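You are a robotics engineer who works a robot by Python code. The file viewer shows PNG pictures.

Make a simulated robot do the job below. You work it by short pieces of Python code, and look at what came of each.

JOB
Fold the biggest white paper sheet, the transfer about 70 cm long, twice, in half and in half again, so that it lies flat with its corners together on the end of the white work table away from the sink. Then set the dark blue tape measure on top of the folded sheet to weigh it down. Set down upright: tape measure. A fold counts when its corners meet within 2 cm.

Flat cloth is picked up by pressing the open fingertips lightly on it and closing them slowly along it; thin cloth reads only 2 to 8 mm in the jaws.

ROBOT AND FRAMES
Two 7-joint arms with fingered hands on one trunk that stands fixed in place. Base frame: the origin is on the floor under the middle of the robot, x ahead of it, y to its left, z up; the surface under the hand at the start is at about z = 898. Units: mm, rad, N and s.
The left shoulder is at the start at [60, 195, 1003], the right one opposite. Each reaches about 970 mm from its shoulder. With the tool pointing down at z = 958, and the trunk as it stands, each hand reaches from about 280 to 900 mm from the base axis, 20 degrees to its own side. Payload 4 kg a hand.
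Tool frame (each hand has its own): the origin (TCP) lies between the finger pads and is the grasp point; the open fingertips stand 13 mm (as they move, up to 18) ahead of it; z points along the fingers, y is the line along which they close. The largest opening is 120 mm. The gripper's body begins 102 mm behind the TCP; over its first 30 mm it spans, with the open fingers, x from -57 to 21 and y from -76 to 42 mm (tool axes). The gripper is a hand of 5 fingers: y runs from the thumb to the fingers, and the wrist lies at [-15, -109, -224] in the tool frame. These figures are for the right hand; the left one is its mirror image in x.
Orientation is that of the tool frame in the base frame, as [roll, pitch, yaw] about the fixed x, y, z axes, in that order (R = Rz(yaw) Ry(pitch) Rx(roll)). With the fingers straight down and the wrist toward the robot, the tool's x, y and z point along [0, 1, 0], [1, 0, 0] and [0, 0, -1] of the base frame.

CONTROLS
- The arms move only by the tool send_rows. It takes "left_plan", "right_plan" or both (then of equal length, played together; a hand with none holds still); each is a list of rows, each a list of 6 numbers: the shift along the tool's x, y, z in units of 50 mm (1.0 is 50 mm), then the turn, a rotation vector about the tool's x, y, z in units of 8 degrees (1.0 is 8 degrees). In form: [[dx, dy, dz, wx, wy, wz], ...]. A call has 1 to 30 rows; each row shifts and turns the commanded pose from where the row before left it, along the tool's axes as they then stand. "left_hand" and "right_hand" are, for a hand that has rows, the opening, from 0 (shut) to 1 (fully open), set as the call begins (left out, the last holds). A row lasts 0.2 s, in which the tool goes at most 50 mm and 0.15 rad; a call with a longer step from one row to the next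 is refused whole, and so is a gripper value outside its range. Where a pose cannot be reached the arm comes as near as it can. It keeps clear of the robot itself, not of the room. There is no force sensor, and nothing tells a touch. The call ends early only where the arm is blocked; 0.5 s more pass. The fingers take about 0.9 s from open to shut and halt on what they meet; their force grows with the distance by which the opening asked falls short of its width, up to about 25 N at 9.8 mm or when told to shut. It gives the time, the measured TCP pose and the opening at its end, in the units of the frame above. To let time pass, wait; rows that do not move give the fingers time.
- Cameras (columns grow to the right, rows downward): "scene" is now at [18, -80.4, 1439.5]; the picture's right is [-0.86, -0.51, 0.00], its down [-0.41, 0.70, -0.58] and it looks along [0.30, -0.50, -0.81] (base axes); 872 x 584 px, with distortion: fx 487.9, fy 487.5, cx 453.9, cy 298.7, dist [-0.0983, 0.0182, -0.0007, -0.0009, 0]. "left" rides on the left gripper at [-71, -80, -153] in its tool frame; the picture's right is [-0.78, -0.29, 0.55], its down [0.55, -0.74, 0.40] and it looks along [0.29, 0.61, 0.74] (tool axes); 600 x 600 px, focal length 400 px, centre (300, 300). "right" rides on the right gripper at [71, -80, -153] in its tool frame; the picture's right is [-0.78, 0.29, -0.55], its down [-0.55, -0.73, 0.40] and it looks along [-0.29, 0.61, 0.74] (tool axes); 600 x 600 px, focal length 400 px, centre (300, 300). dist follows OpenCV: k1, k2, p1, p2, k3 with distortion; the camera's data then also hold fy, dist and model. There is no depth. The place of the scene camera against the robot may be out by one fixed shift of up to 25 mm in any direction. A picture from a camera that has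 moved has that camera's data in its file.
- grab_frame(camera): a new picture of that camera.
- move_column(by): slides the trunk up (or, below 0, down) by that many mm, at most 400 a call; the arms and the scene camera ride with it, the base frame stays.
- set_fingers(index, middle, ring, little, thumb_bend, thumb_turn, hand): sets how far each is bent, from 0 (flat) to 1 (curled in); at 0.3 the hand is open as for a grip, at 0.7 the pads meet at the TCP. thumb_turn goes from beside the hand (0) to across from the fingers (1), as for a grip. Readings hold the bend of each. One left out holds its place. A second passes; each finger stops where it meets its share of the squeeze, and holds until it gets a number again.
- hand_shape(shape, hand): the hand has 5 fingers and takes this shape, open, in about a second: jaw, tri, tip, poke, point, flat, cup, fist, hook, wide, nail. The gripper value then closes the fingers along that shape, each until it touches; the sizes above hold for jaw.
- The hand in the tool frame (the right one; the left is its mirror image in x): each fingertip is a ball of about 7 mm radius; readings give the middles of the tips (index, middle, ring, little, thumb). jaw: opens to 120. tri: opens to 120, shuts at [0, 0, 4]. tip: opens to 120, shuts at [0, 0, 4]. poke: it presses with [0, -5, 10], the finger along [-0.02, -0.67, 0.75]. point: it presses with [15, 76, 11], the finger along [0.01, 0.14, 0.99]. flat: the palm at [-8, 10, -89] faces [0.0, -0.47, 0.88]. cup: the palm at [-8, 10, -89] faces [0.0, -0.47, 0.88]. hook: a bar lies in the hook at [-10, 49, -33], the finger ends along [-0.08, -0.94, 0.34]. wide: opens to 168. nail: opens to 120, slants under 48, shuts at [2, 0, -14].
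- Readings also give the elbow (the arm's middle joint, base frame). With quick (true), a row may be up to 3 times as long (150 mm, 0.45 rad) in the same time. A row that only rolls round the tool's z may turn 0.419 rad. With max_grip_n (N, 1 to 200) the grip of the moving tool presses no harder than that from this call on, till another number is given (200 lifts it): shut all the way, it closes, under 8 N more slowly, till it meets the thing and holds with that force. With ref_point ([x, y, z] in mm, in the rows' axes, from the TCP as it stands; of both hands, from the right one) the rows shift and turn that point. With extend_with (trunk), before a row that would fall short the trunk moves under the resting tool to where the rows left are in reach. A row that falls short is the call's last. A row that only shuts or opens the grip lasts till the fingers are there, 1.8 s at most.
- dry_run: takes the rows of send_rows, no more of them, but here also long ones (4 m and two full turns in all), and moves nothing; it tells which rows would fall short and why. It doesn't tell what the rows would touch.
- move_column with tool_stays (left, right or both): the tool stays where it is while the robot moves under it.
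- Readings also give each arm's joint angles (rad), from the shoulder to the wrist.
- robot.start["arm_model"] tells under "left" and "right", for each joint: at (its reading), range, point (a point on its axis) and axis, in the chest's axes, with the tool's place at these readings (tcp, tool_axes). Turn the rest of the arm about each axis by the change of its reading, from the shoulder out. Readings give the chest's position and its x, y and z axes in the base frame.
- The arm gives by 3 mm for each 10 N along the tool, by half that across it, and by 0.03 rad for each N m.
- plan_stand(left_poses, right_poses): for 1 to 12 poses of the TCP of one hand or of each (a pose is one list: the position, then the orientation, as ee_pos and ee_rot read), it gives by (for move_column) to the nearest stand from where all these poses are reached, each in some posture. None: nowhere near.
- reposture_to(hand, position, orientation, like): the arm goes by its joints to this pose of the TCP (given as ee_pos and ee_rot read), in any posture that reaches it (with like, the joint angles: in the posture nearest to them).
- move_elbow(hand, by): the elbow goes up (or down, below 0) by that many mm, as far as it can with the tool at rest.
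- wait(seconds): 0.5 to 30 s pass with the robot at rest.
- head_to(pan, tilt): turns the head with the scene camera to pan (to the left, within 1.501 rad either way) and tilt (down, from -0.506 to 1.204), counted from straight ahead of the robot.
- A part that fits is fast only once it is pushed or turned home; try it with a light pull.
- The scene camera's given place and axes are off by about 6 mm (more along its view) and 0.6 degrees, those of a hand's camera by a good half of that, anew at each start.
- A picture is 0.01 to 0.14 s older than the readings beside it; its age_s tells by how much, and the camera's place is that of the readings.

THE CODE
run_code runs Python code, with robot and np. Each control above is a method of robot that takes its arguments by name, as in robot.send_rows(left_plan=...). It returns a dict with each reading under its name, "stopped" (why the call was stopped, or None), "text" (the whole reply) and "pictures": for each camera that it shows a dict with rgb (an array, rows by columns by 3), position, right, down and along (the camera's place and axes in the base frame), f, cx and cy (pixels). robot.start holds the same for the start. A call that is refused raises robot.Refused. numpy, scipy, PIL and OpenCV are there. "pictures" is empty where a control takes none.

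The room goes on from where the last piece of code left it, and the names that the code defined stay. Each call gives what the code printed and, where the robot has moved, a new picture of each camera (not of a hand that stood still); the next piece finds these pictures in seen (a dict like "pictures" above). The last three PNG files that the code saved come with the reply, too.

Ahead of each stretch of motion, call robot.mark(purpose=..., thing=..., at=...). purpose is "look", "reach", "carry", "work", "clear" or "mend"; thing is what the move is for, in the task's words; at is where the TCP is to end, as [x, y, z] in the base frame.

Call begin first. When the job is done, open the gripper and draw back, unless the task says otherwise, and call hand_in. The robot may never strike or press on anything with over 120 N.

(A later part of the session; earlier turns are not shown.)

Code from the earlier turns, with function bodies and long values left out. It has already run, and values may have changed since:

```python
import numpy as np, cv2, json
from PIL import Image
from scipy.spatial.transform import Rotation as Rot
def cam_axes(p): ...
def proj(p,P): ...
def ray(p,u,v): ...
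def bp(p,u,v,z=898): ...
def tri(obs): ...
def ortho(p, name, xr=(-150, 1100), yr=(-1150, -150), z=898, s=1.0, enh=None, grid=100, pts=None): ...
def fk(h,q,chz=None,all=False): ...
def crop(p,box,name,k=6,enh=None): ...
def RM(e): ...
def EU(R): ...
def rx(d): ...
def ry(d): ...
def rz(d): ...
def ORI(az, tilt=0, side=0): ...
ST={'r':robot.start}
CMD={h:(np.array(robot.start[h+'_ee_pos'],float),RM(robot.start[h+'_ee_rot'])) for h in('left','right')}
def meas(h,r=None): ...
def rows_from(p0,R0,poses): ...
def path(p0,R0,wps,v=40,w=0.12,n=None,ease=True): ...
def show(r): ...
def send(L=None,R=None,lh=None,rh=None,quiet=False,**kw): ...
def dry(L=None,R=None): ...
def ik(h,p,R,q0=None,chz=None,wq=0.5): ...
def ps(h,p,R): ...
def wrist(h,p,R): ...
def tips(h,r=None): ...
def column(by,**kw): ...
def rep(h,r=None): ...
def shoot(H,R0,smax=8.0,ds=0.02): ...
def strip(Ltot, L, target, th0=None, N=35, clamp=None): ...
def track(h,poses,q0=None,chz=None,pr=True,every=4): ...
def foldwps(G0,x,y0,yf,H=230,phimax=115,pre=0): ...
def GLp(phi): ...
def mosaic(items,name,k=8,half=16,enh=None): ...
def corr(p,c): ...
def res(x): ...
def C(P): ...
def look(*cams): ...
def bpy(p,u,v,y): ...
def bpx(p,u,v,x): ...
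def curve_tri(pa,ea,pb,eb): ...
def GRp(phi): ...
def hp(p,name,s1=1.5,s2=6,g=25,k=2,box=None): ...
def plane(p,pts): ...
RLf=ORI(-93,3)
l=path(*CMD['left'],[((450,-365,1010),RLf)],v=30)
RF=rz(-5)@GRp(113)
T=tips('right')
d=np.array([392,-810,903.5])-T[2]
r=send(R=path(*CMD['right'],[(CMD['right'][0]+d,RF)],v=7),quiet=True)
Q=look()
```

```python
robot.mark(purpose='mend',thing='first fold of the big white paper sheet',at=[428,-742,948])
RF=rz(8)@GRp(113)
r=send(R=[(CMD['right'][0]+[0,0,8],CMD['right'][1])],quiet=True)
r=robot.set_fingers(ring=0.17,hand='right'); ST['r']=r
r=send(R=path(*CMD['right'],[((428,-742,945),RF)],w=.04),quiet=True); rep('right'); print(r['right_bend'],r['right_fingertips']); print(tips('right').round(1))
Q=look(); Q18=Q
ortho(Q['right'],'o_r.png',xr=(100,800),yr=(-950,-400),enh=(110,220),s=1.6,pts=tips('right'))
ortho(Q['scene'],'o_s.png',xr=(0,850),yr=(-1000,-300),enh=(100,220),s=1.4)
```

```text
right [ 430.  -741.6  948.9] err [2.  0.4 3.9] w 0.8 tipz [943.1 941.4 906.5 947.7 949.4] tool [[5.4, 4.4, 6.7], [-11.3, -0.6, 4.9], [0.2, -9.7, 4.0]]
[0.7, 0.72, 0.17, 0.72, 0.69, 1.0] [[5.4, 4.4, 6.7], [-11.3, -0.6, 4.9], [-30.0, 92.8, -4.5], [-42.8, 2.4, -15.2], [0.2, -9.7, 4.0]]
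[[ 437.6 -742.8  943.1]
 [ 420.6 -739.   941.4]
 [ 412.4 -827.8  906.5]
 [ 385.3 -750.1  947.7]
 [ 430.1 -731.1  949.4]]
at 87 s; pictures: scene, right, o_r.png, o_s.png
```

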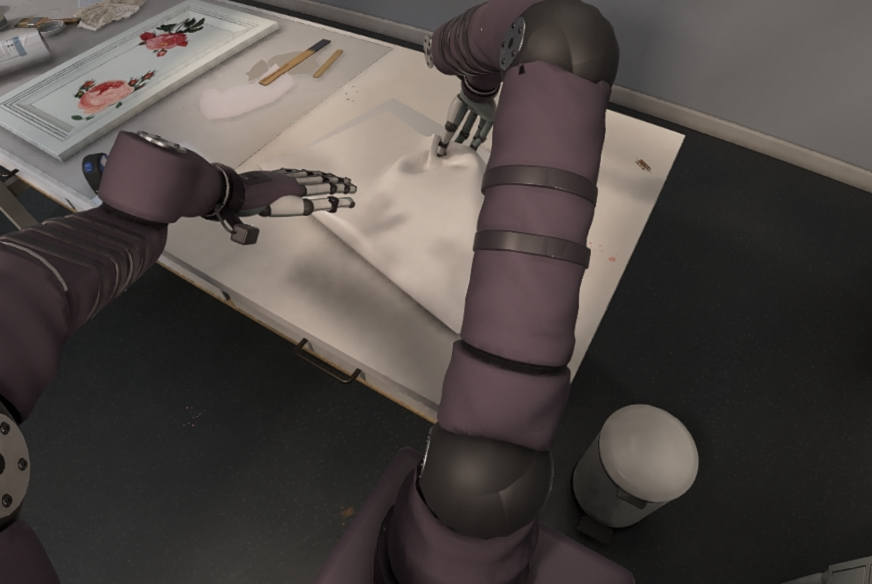

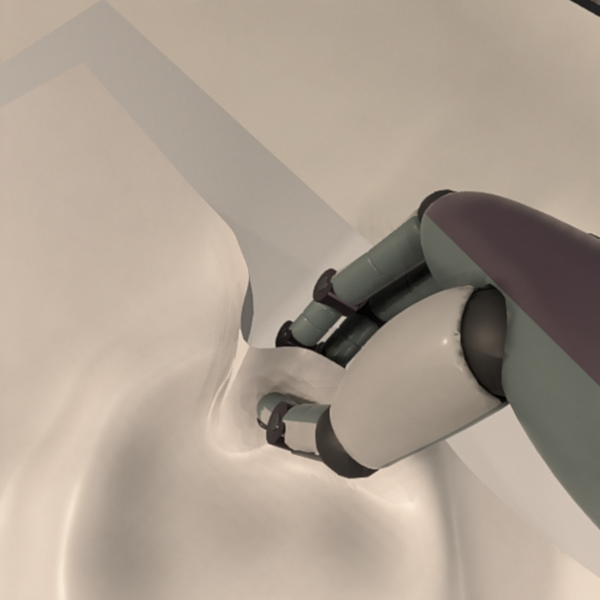

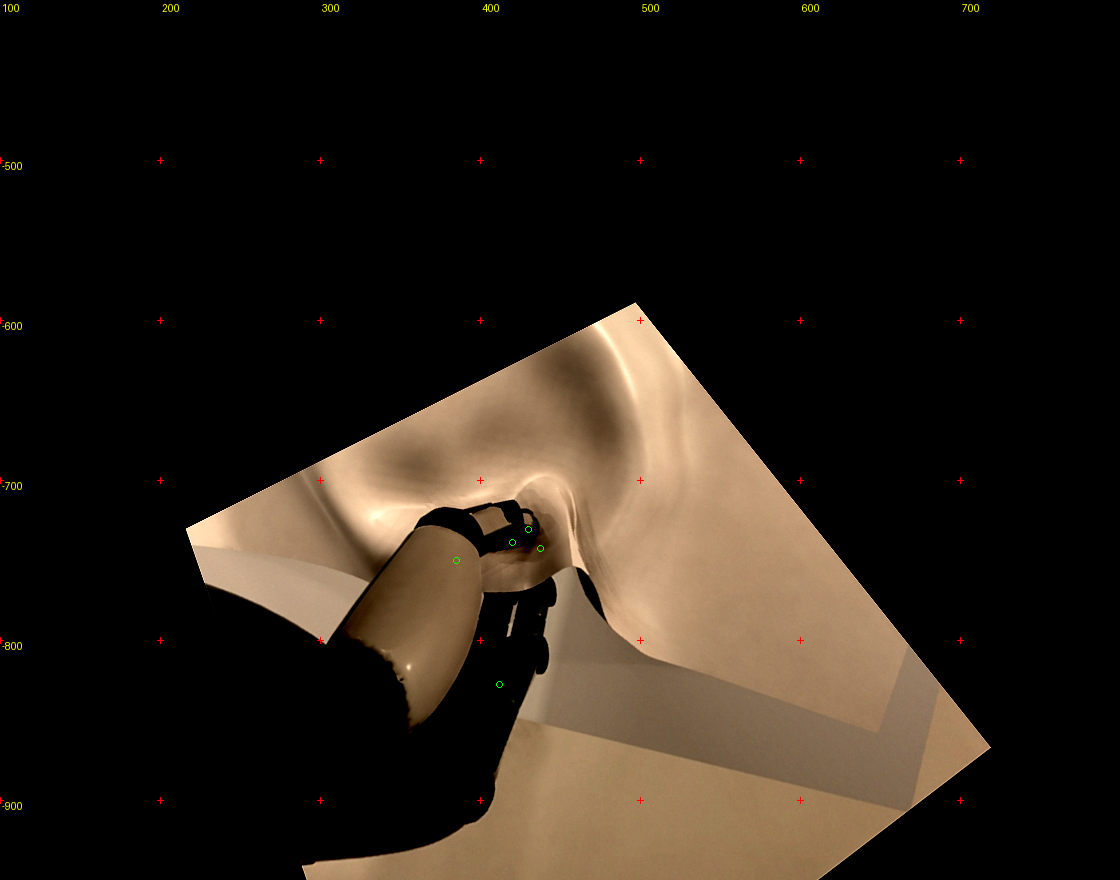

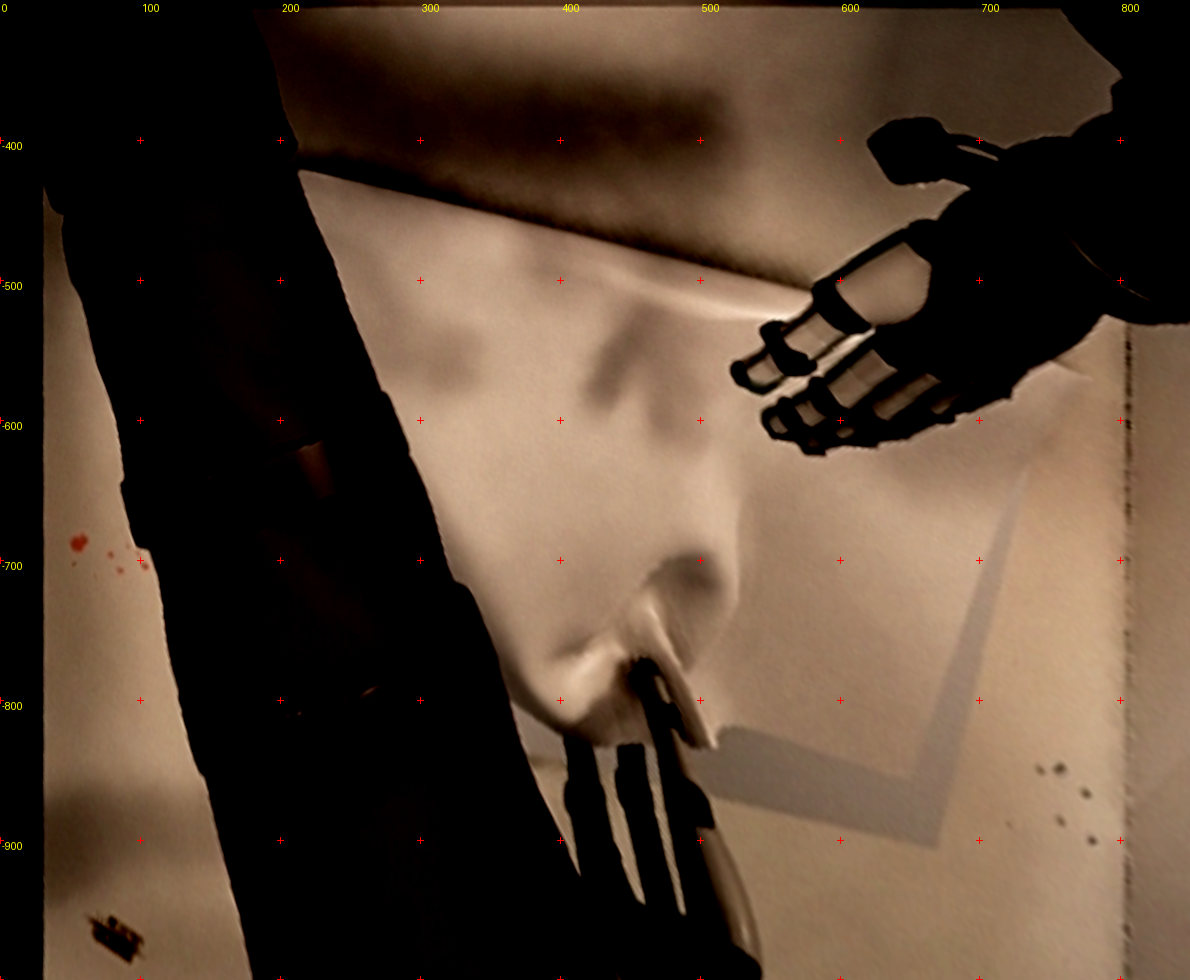

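```python
RF=rz(-6)@GRp(113)
r=send(R=path(*CMD['right'],[((425,-743,948),rz(0)@GRp(113)),((423,-744,947),RF)],w=.05)+[((423,-744,942),RF),((423,-744,938),RF)],quiet=True); rep('right'); print(r['right_bend'],r['right_fingertips'][2]); print(tips('right')[2].round(1))
robot.mark(purpose='work',thing='first fold of the big white paper sheet',at=[423,-744,932])
r=robot.set_fingers(ring=0.27,hand='right'); ST['r']=r; rep('right'); print(r['right_bend'],r['right_fingertips'][2]); print(tips('right')[2].round(1))
Q=look(); Q19=Q
ortho(Q['right'],'o_r.png',xr=(100,800),yr=(-950,-400),enh=(110,220),s=1.6,pts=tips('right'))
ortho(Q['scene'],'o_s.png',xr=(0,850),yr=(-1000,-300),enh=(100,220),s=1.4)
Image.fromarray(Q['left']['rgb']).save('c1.png')
```

```text
right [ 424.  -745.3  945.6] err [ 1.  -1.3  7.6] w 1.0 tipz [939.6 938.  906.4 944.6 946.5] tool [[7.1, 4.9, 7.3], [-11.3, -0.6, 4.9], [-0.4, -11.4, 3.8]]
[0.7, 0.72, 0.18, 0.72, 0.69, 1.0] [-29.1, 90.1, -4.6]
[ 386.2 -822.9  906.4]
right [ 423.2 -746.9  943.3] err [ 0.2 -2.9  5.3] w 1.0 tipz [937.3 935.7 904.6 942.3 944.2] tool [[7.1, 4.9, 7.3], [-11.3, -0.6, 4.9], [-0.4, -11.4, 3.8]]
[0.7, 0.72, 0.18, 0.72, 0.69, 1.0] [-28.7, 89.2, -4.7]
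[ 385.8 -823.8  904.6]
at 90 s; pictures: scene, right, o_r.png, o_s.png, c1.png
```

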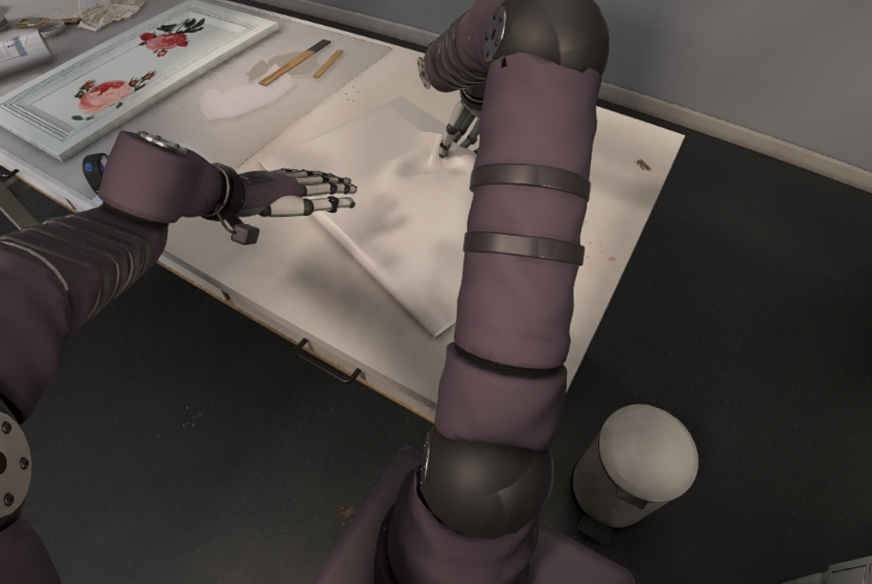

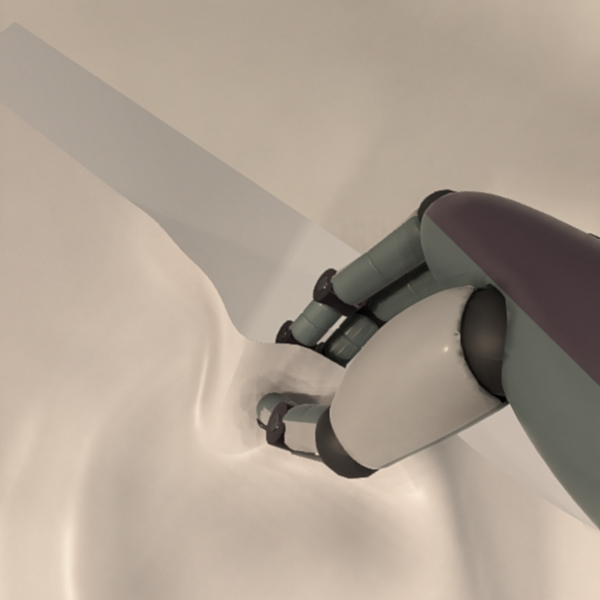

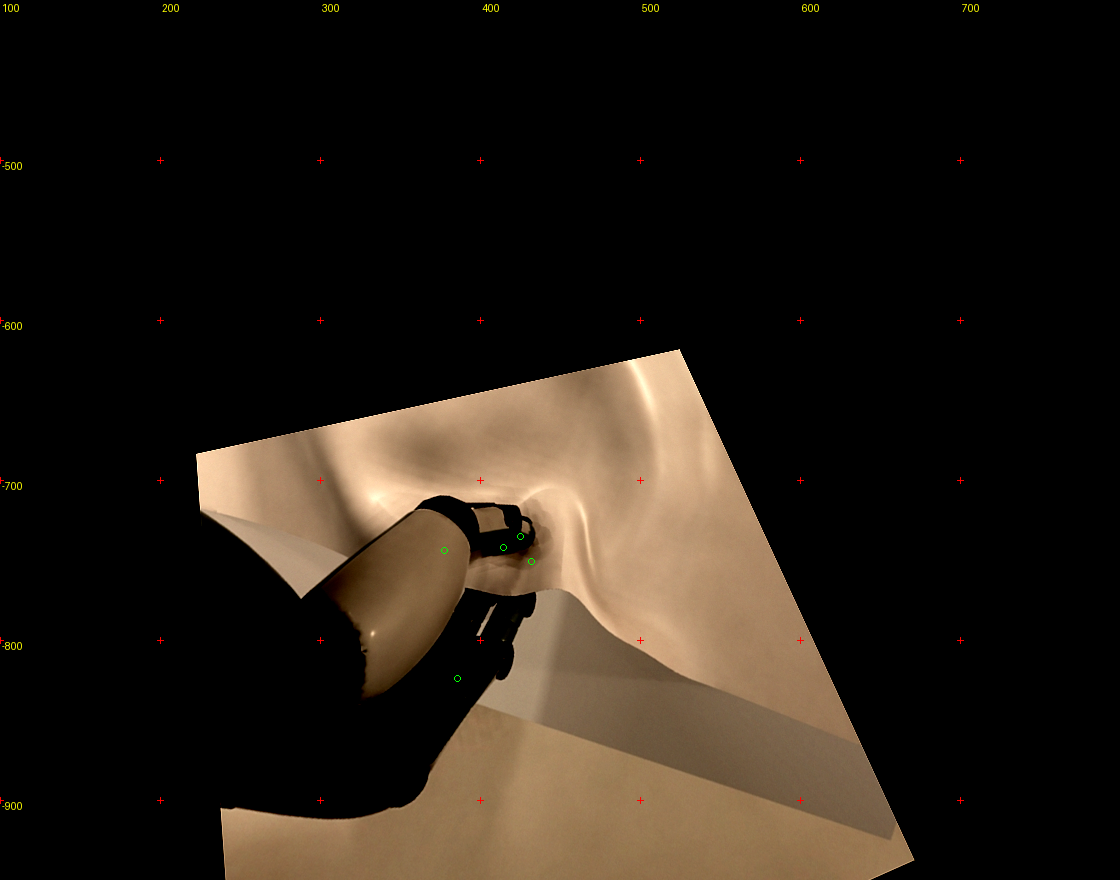

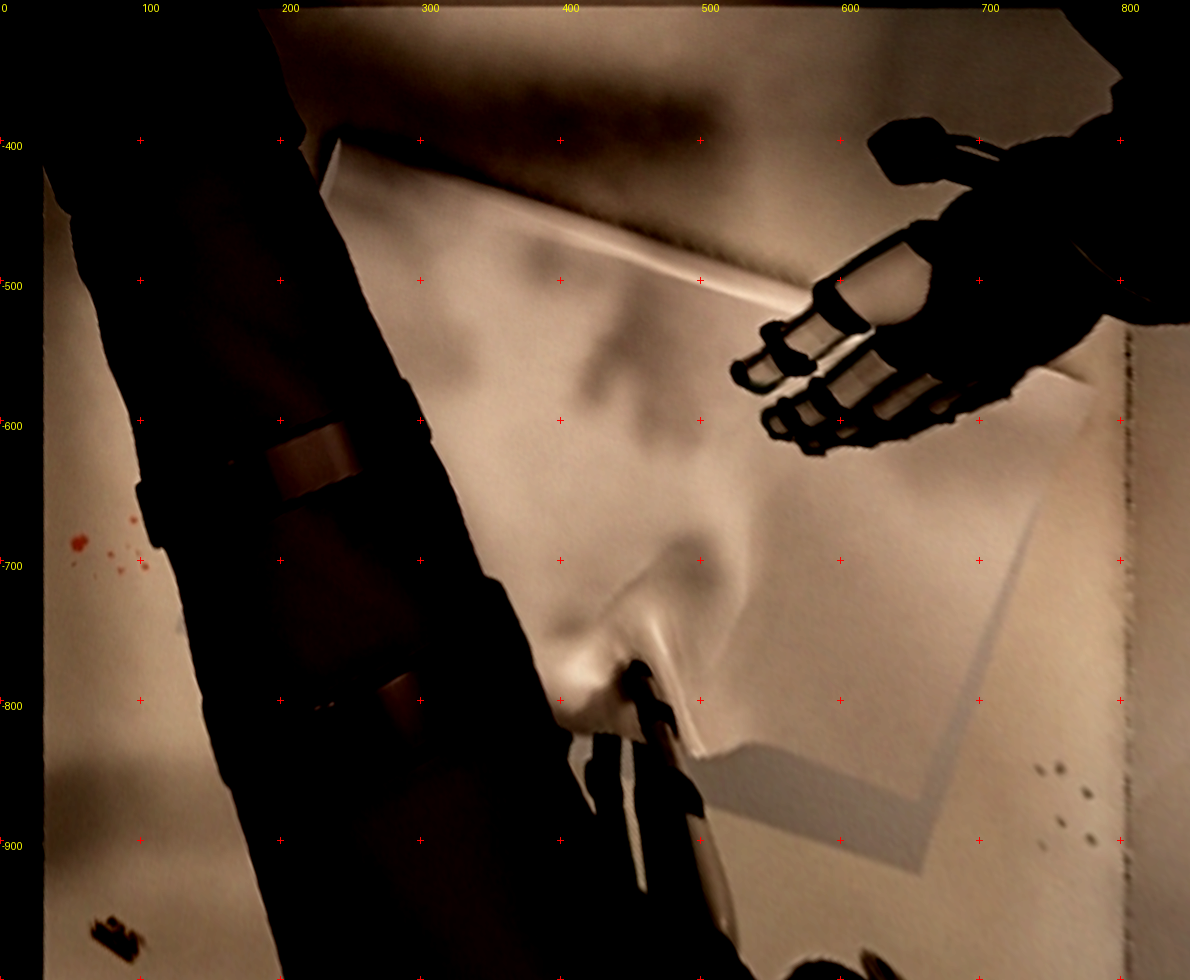

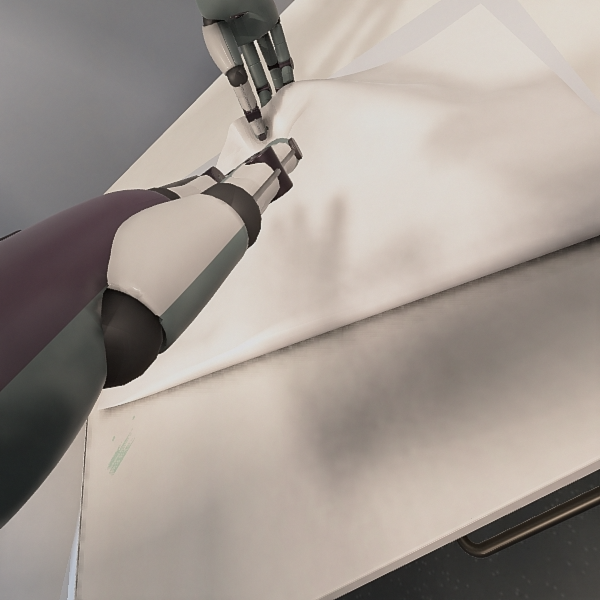

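```python
r=send(R=[(CMD['right'][0]+[0,0,0.5],RF)],max_grip_n=25,quiet=True); rep('right'); print(r['right_bend'])
r=robot.set_fingers(ring=0.27,hand='right'); ST['r']=r; rep('right'); print(r['right_bend'],r['right_fingertips'][2]); print(tips('right')[2].round(1))
def views(Q,yr=(-1000,-300)):
    ortho(Q['right'],'o_r.png',xr=(100,800),yr=(yr[0]+50,yr[1]-100),enh=(110,220),s=1.6,pts=tips('right'))
    ortho(Q['scene'],'o_s.png',xr=(0,850),yr=yr,enh=(100,220),s=1.4)
    Image.fromarray(Q['left']['rgb']).save('c1.png')
Q=look(); Q20=Q; views(Q)
```

```text
right [ 423.2 -746.9  943.3] err [ 0.2 -2.9  4.8] w 1.0 tipz [937.3 935.8 904.7 942.4 944.2] tool [[7.1, 4.9, 7.3], [-11.3, -0.6, 4.9], [-0.4, -11.4, 3.8]]
[0.7, 0.72, 0.18, 0.72, 0.69, 1.0]
right [ 423.8 -745.5  943.1] err [ 0.8 -1.5  4.6] w 0.9 tipz [937.1 935.6 907.5 942.  944.1] tool [[7.1, 4.9, 7.3], [-11.3, -0.6, 4.9], [-0.4, -11.4, 3.8]]
[0.7, 0.72, 0.31, 0.72, 0.69, 1.0] [-26.3, 66.4, 1.6]
[ 393.8 -799.7  907.5]
at 92 s; pictures: scene, o_r.png, o_s.png, c1.png
```

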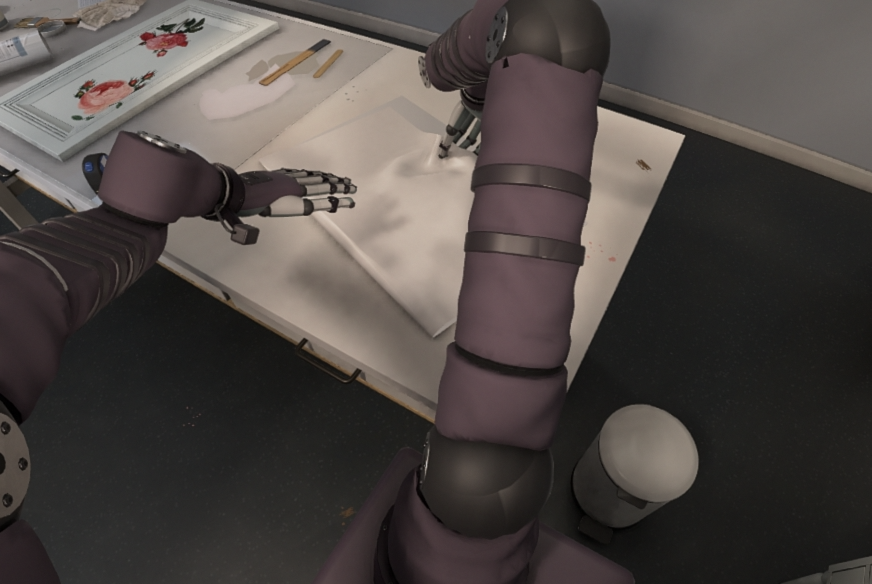

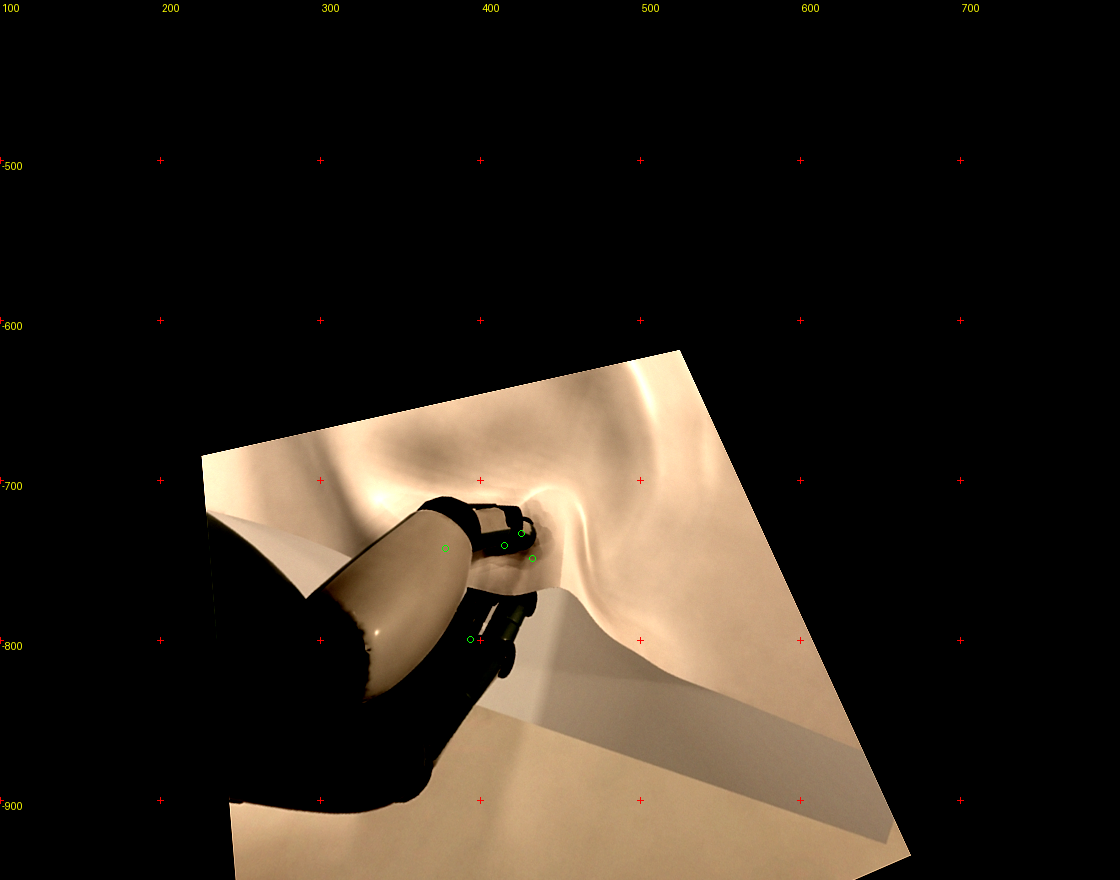

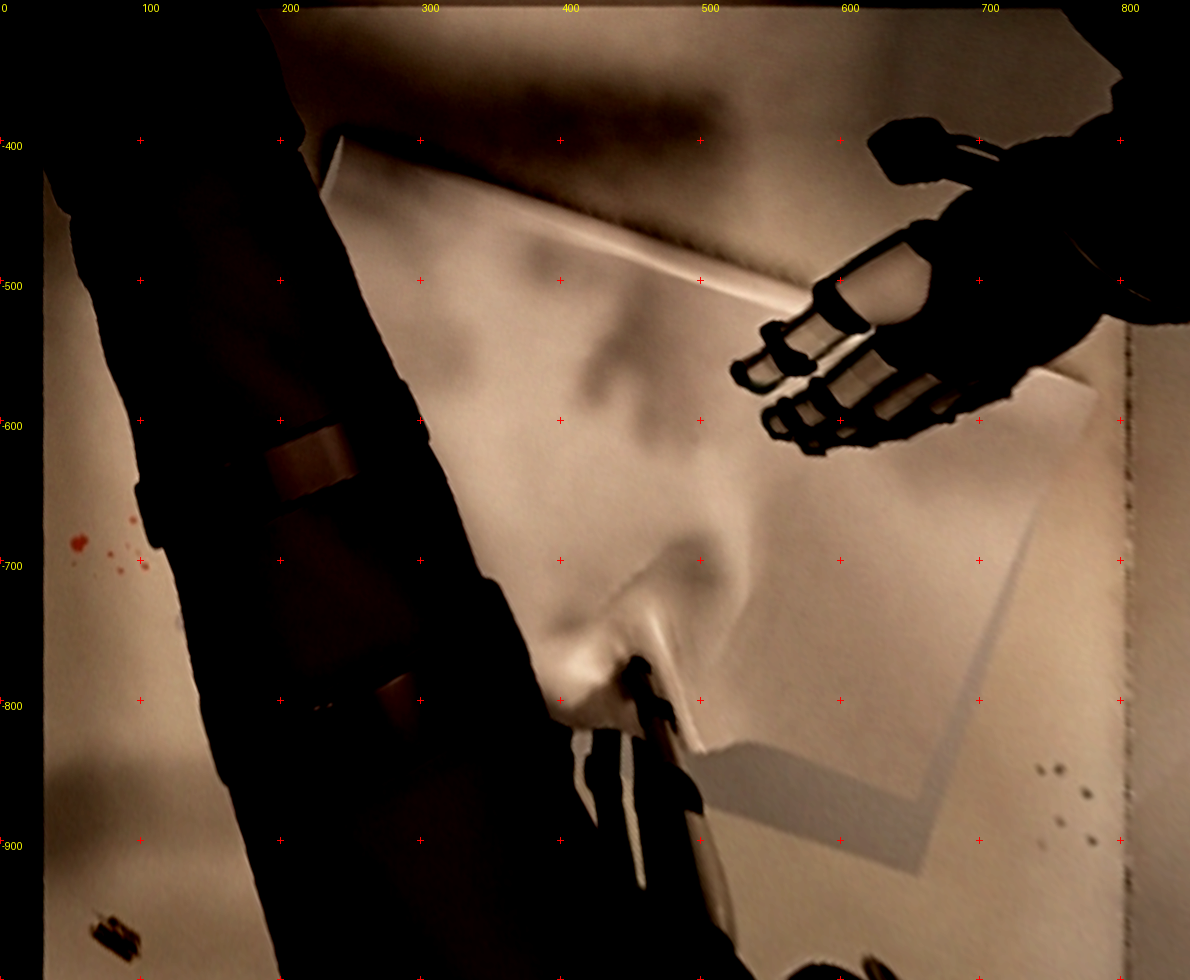

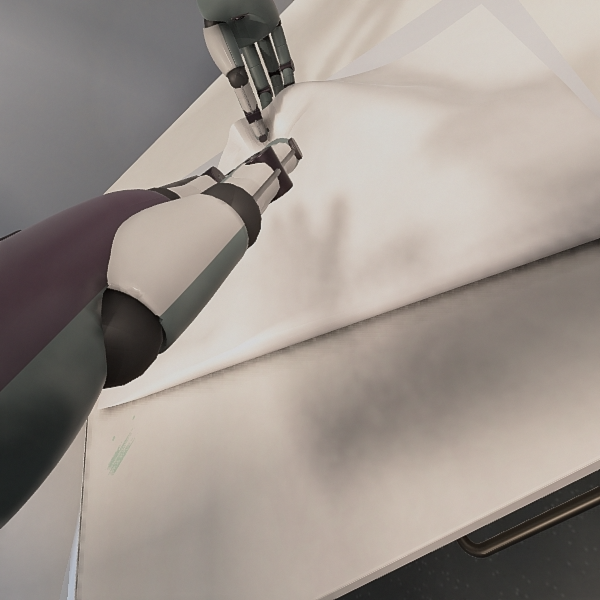

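```python
robot.mark(purpose='mend',thing='first fold of the big white paper sheet',at=[423,-744,937])
r=send(R=[((423,-744,946),RF)],quiet=True)
r=robot.set_fingers(ring=0.17,hand='right'); ST['r']=r
r=send(R=[((423,-744,941),RF),((423,-744,937),RF)],quiet=True); rep('right'); print(r['right_bend'],r['right_fingertips'][2]); print(tips('right')[2].round(1))
ft=np.array(r['right_fingertips'][2]); F0c=CMD['right'][0]+RF@ft   # commanded foot centre
ang=-18.5; lat=rz(ang)@[1,0,0]; lon=rz(ang)@[0,1,0]
def tipped(dphi,slide):
    R=Rot.from_rotvec(lat*np.radians(dphi)).as_matrix()@RF
    return (F0c+lon*slide-R@ft,R)
for d,s in[(0,0),(20,18),(35,45),(50,80)]:
    p,R=tipped(d,s); pin=p+R@[3,-4,5.5]; print(d,p.round(),'behind',((pin-F0c-lon*s)@lon).round(),'h',(pin[2]+4.6-899).round())
pp=[tipped(d,s) for d,s in zip(np.linspace(0,50,14)[1:],np.interp(np.linspace(0,50,14)[1:],[0,20,35,50],[0,18,45,80]))]
print(dry(R=pp))
```

```text
right [ 423.7 -745.7  945.6] err [ 0.7 -1.7  8.6] w 1.6 tipz [939.6 938.  906.1 944.6 946.5] tool [[7.1, 4.9, 7.3], [-11.3, -0.6, 4.9], [-0.4, -11.4, 3.8]]
[0.7, 0.72, 0.18, 0.72, 0.69, 1.0] [-28.9, 91.2, -4.7]
[ 385.9 -824.4  906.1]
0 [ 423. -744.  937.] behind 92.0 h 40.0
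20 [ 423. -745.  964.] behind 74.0 h 70.0
35 [ 425. -738.  979.] behind 54.0 h 86.0
50 [ 429. -727.  988.] behind 30.0 h 97.0
every row is in reach
right fingertips at the last pose, as now bent (base frame): [[440.0, -725.0, 988.0], [424.0, -716.0, 988.0], [413.0, -746.0, 900.0], [387.0, -718.0, 981.0], [431.0, -719.0, 1001.0]]
at 95 s; pictures: scene
```

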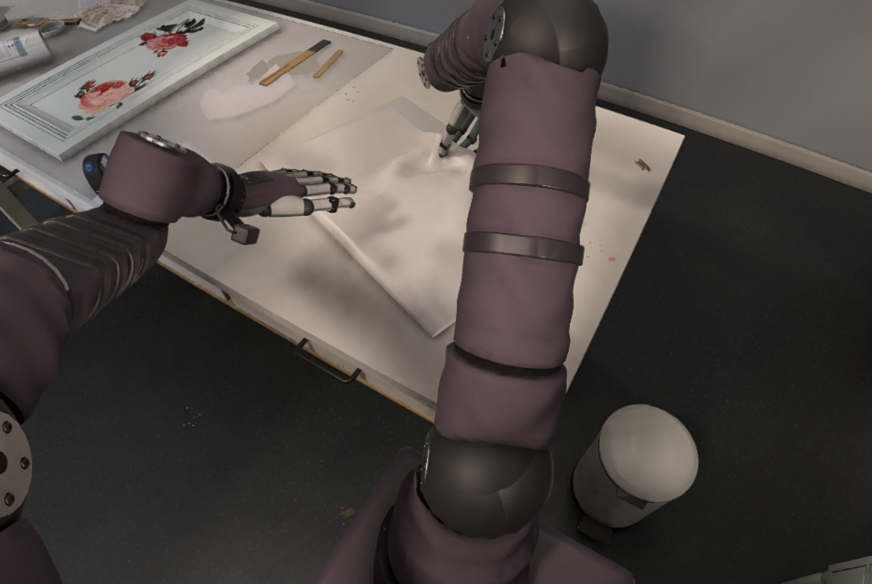

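```python
F0c=F0c+[0,0,1.0]
ds=np.linspace(0,50,15)[1:]; pp=[tipped(d,s) for d,s in zip(ds,np.interp(ds,[0,20,35,50],[0,18,45,80]))]
robot.mark(purpose='work',thing='first fold of the big white paper sheet',at=[float(x) for x in pp[-1][0]])
r=send(R=pp[:8],quiet=True); rep('right'); print(r['right_bend'],r['right_fingertips'][2]); print(tips('right')[2].round(1))
Q=look(); Q21=Q; views(Q)
```

```text
right [ 422.7 -745.   982.5] err [-1.4 -4.3  8.3] w 0.0 tipz [978.6 976.5 906.  976.3 986.7] tool [[6.2, 3.1, 6.0], [-11.0, -0.2, 4.6], [-0.1, -9.1, 4.4]]
[0.7, 0.71, 0.14, 0.72, 0.69, 1.0] [-28.2, 98.1, -9.8]
[ 391.6 -805.8  906. ]
at 97 s; pictures: scene, right, o_r.png, o_s.png, c1.png
```

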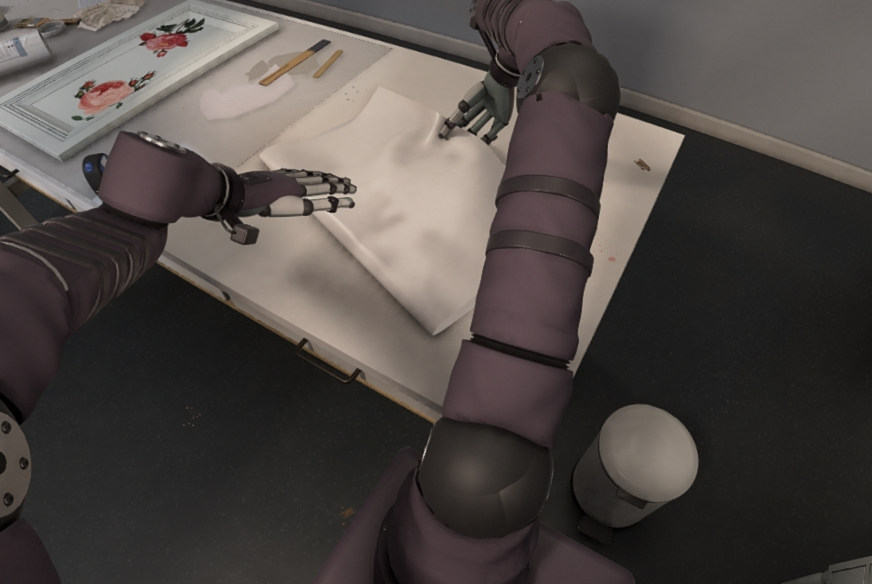

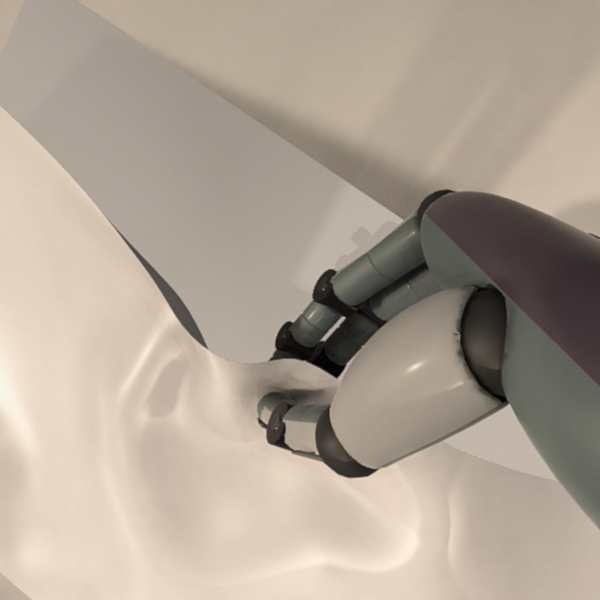

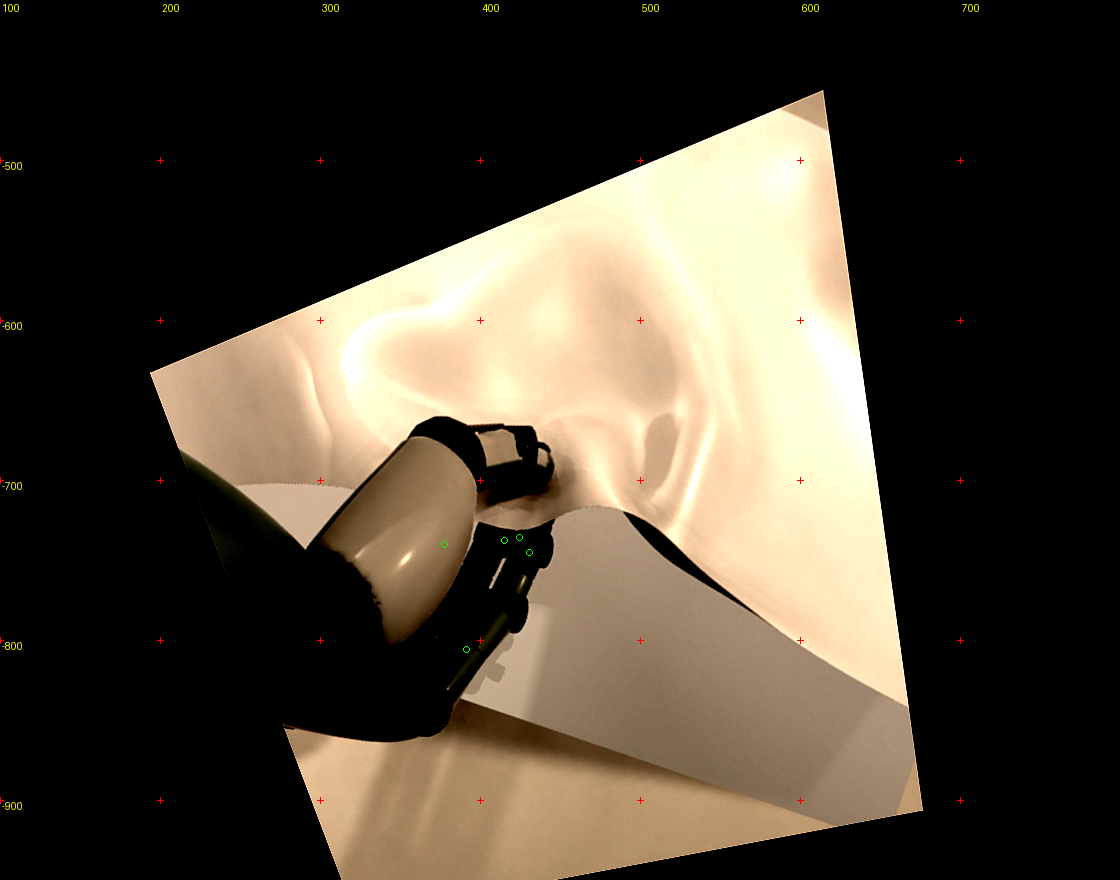

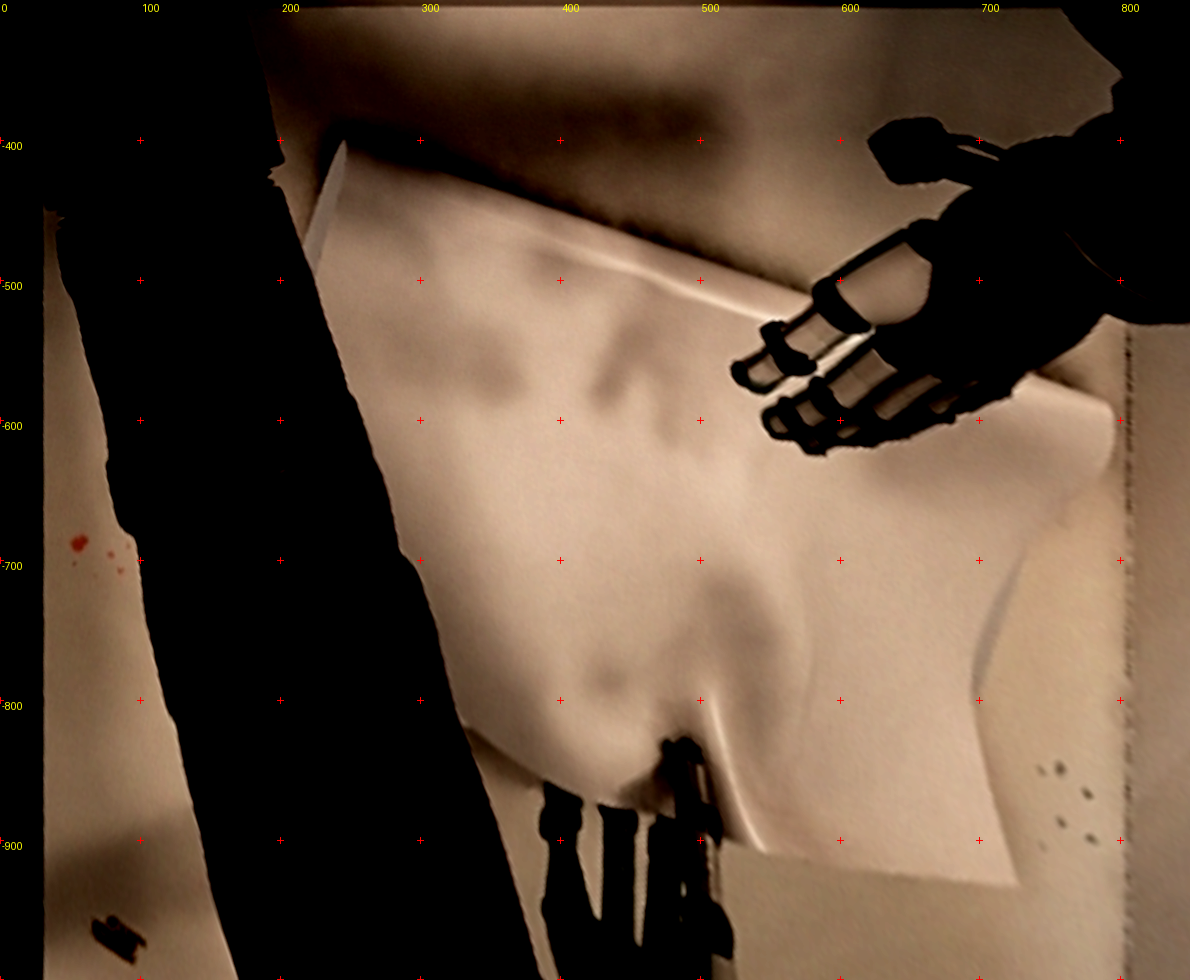

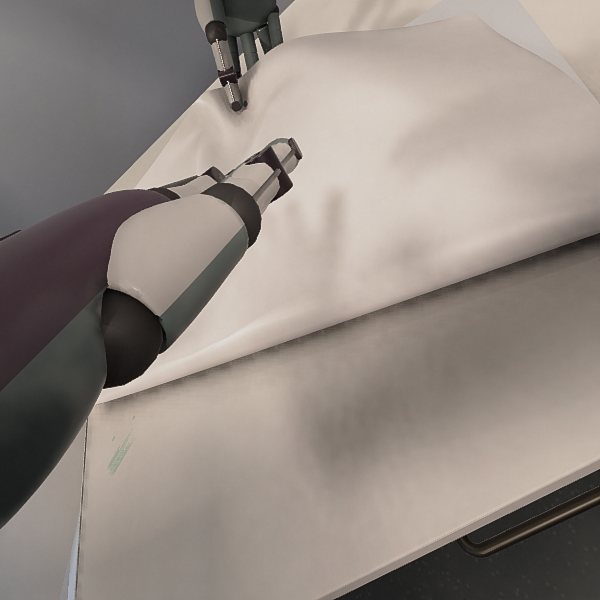

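```python
crop(Q['scene'],(240,70,420,200),'c1.png',7,enh=(110,220))
crop(Q['scene'],(400,270,500,350),'c2.png',10,enh=(90,220))
D=np.array([655.,-927,898]); 
def side(p,u,v,off=0):
    d=ray(p,u,v); o=np.array(p['position']); X=o+d*((D-lat*off-o)@lat)/(d@lat); return np.array([(X-D)@lon,X[2]-898]).round()
print([side(Q['scene'],u,v) for u,v in[(262,163),(259,156),(263,150),(275,145),(300,139),(330,128)]])
print([side(Q['scene'],u,v,560) for u,v in[(435,335),(438,331),(450,321),(470,308)]])
print('prev',[side(Q20['scene'],u,v) for u,v in[(258,163),(270,155),(290,147)]],[side(Q20['scene'],u,v,560) for u,v in[(436,338),(445,328)]])
```

```text
[array([369.,  -4.]), array([370.,  14.]), array([358.,  23.]), array([330.,  22.]), array([274.,   9.]), array([200.,   1.])]
[array([369.,   2.]), array([363.,   7.]), array([339.,  10.]), array([296.,   5.])]
prev [array([377.,   0.]), array([348.,   5.]), array([301.,   1.])] [array([368.,  -8.]), array([350.,   2.])]
at 97 s; pictures: c1.png, c2.png
```

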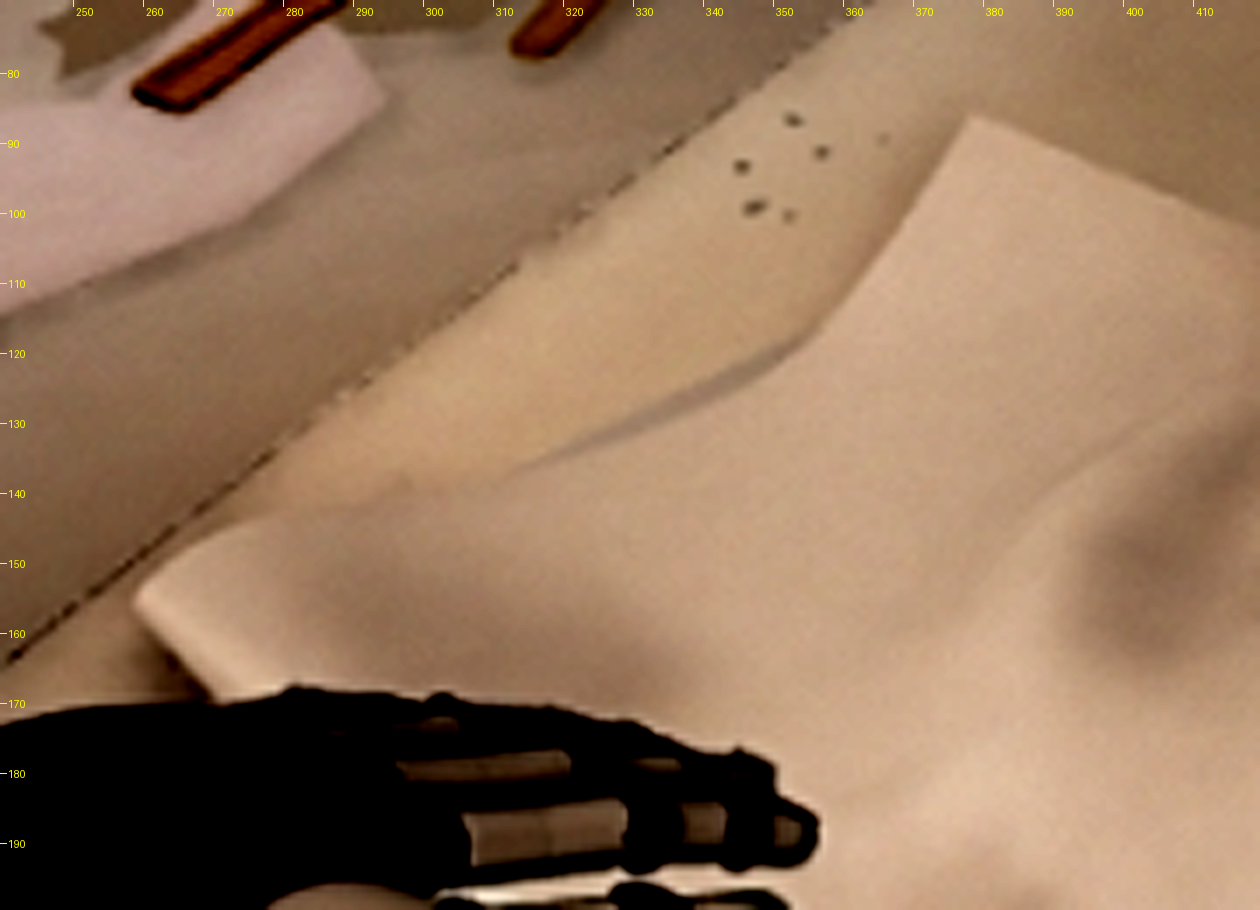

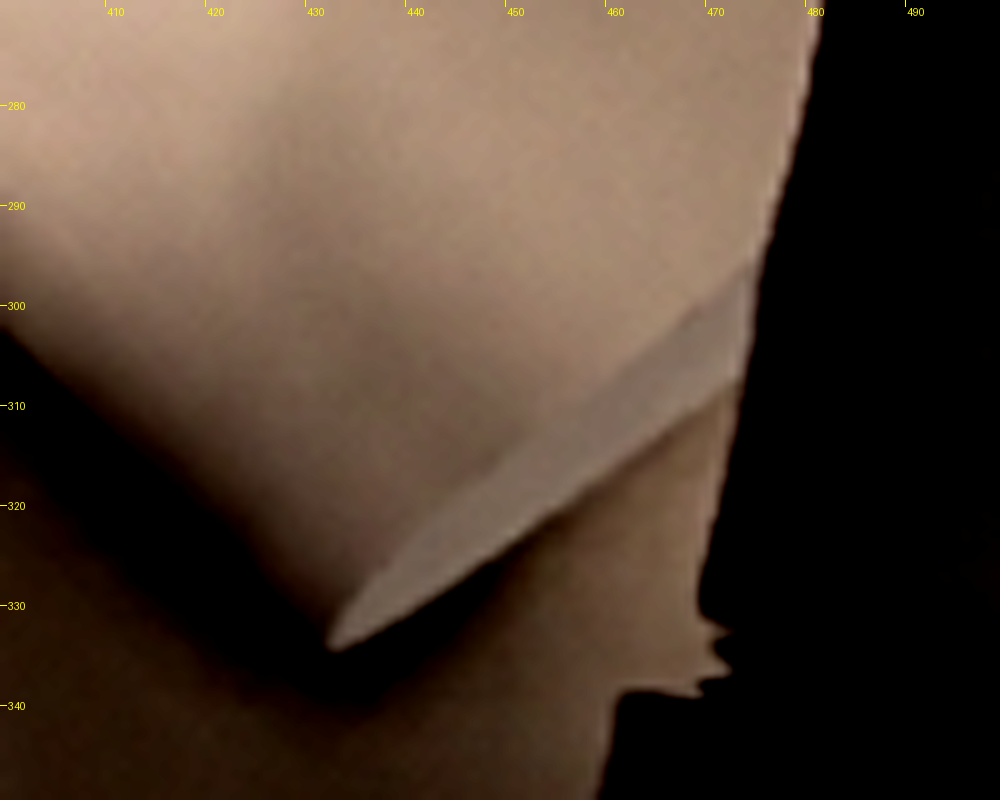

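```python
rd=np.array([(0.06,-33.8,109.8,-16.6),(0.14,-28.2,98,-9.8),(0.17,-30,92.8,-4.5),(0.18,-28.9,91,-4.7),(0.24,-28.1,78,-1.6),(0.25,-28.1,76.2,-0.6),(0.3,-26.5,67.7,3.3),(0.31,-26.3,66.4,1.6),(0.52,-24.8,30.4,9.2),(0.62,-27.6,14.8,6.4)])
rp=[np.poly1d(np.polyfit(rd[:,0],rd[:,i],2 if i!=2 else 1)) for i in(1,2,3)]
def ring(b): return np.array([f(b) for f in rp])
p0,R0=CMD['right']; pm,Rm=meas('right'); M=np.array([389.5,-838,898])  # point on the far edge
Dc=D; 
def sheetc(X): return np.array([(X-Dc)@lat+280,(X-Dc)@lon,X[2]-899]).round(1)
print('foot',sheetc(tips('right')[2]),'pinch',sheetc(pm+Rm@[3,-3,5.3]),'top corner A',)
for b in(0.14,0.2,0.3,0.4,0.5,0.56):
    d=R0@(ring(0.14)-ring(b)); print(b,d.round(1),'pinch',sheetc(pm+d+Rm@[3,-3,5.3]),'wrist dist',np.linalg.norm(wrist('right',pm+d,R0)-[60,-196,1113]).round())
print(dry(R=[(p0+R0@(ring(0.14)-ring(b)),R0) for b in np.linspace(.15,.56,8)]))
```

```text
foot [-8.2 31.4  7. ] pinch [  5.6 104.6  83.6] top corner A
0.14 [0. 0. 0.] pinch [  5.6 104.6  83.6] wrist dist 673.0
0.2 [-4.  -9.2 -5.8] pinch [ 4.7 94.6 77.7] wrist dist 679.0
0.3 [ -8.9 -23.6 -16.4] pinch [ 4.6 79.4 67.2] wrist dist 690.0
0.4 [-11.8 -36.9 -27.8] pinch [ 6.1 65.9 55.7] wrist dist 701.0
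0.5 [-12.5 -49.  -40.3] pinch [ 9.2 54.2 43.3] wrist dist 712.0
0.56 [-11.9 -55.7 -48.2] pinch [11.9 48.  35.3] wrist dist 718.0
every row is in reach
right fingertips at the last pose, as now bent (base frame): [[422.0, -796.0, 925.0], [407.0, -788.0, 923.0], [384.0, -854.0, 850.0], [369.0, -791.0, 922.0], [416.0, -787.0, 934.0]]
at 97 s; pictures: scene
```

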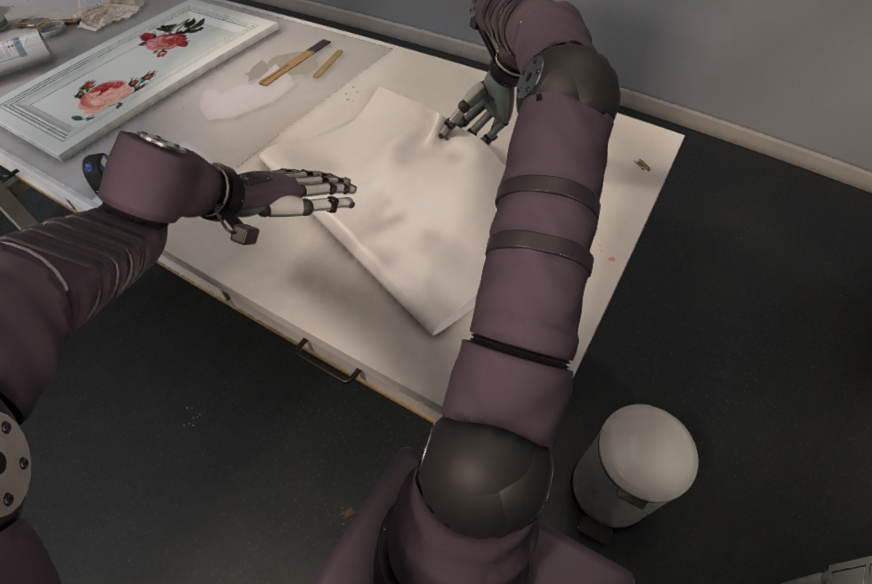

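```python
pB,RB=CMD['right'][0].copy(),CMD['right'][1].copy()
def curlpose(b): return (pB+RB@(ring(0.14)-ring(b)),RB)
def state():
    r=ST['r']; pm,Rm=meas('right'); print('bend',r['right_bend'],'foot',sheetc(tips('right')[2]),'pinch',sheetc(pm+Rm@[3,-3,5.3]),'err',(pm-CMD['right'][0]).round(1))
robot.mark(purpose='work',thing='first fold of the big white paper sheet',at=[float(x) for x in curlpose(.56)[0]])
r=send(R=[curlpose(0.15)],max_grip_n=7,quiet=True); state()
r=robot.set_fingers(ring=0.58,hand='right'); ST['r']=r; state()
b0=max(0.15,r['right_bend'][2])
r=send(R=[curlpose(b) for b in np.linspace(b0,b0+0.06,5)[1:]],quiet=True); state()
```

```text
bend [0.7, 0.71, 0.15, 0.72, 0.69, 1.0] foot [-5.4 32.7  7.2] pinch [  7.7 102.9  81.6] err [ 0.8 -5.   7.2]
bend [0.7, 0.71, 0.15, 0.72, 0.69, 1.0] foot [-5.1 32.9  7. ] pinch [  8.  103.   81.5] err [ 1.1 -5.   7.1]
bend [0.7, 0.71, 0.2, 0.72, 0.69, 1.0] foot [-7.3 32.9  6.8] pinch [ 5.5 96.  77.5] err [ 0.4 -1.8  9. ]
at 100 s; pictures: scene, right
```

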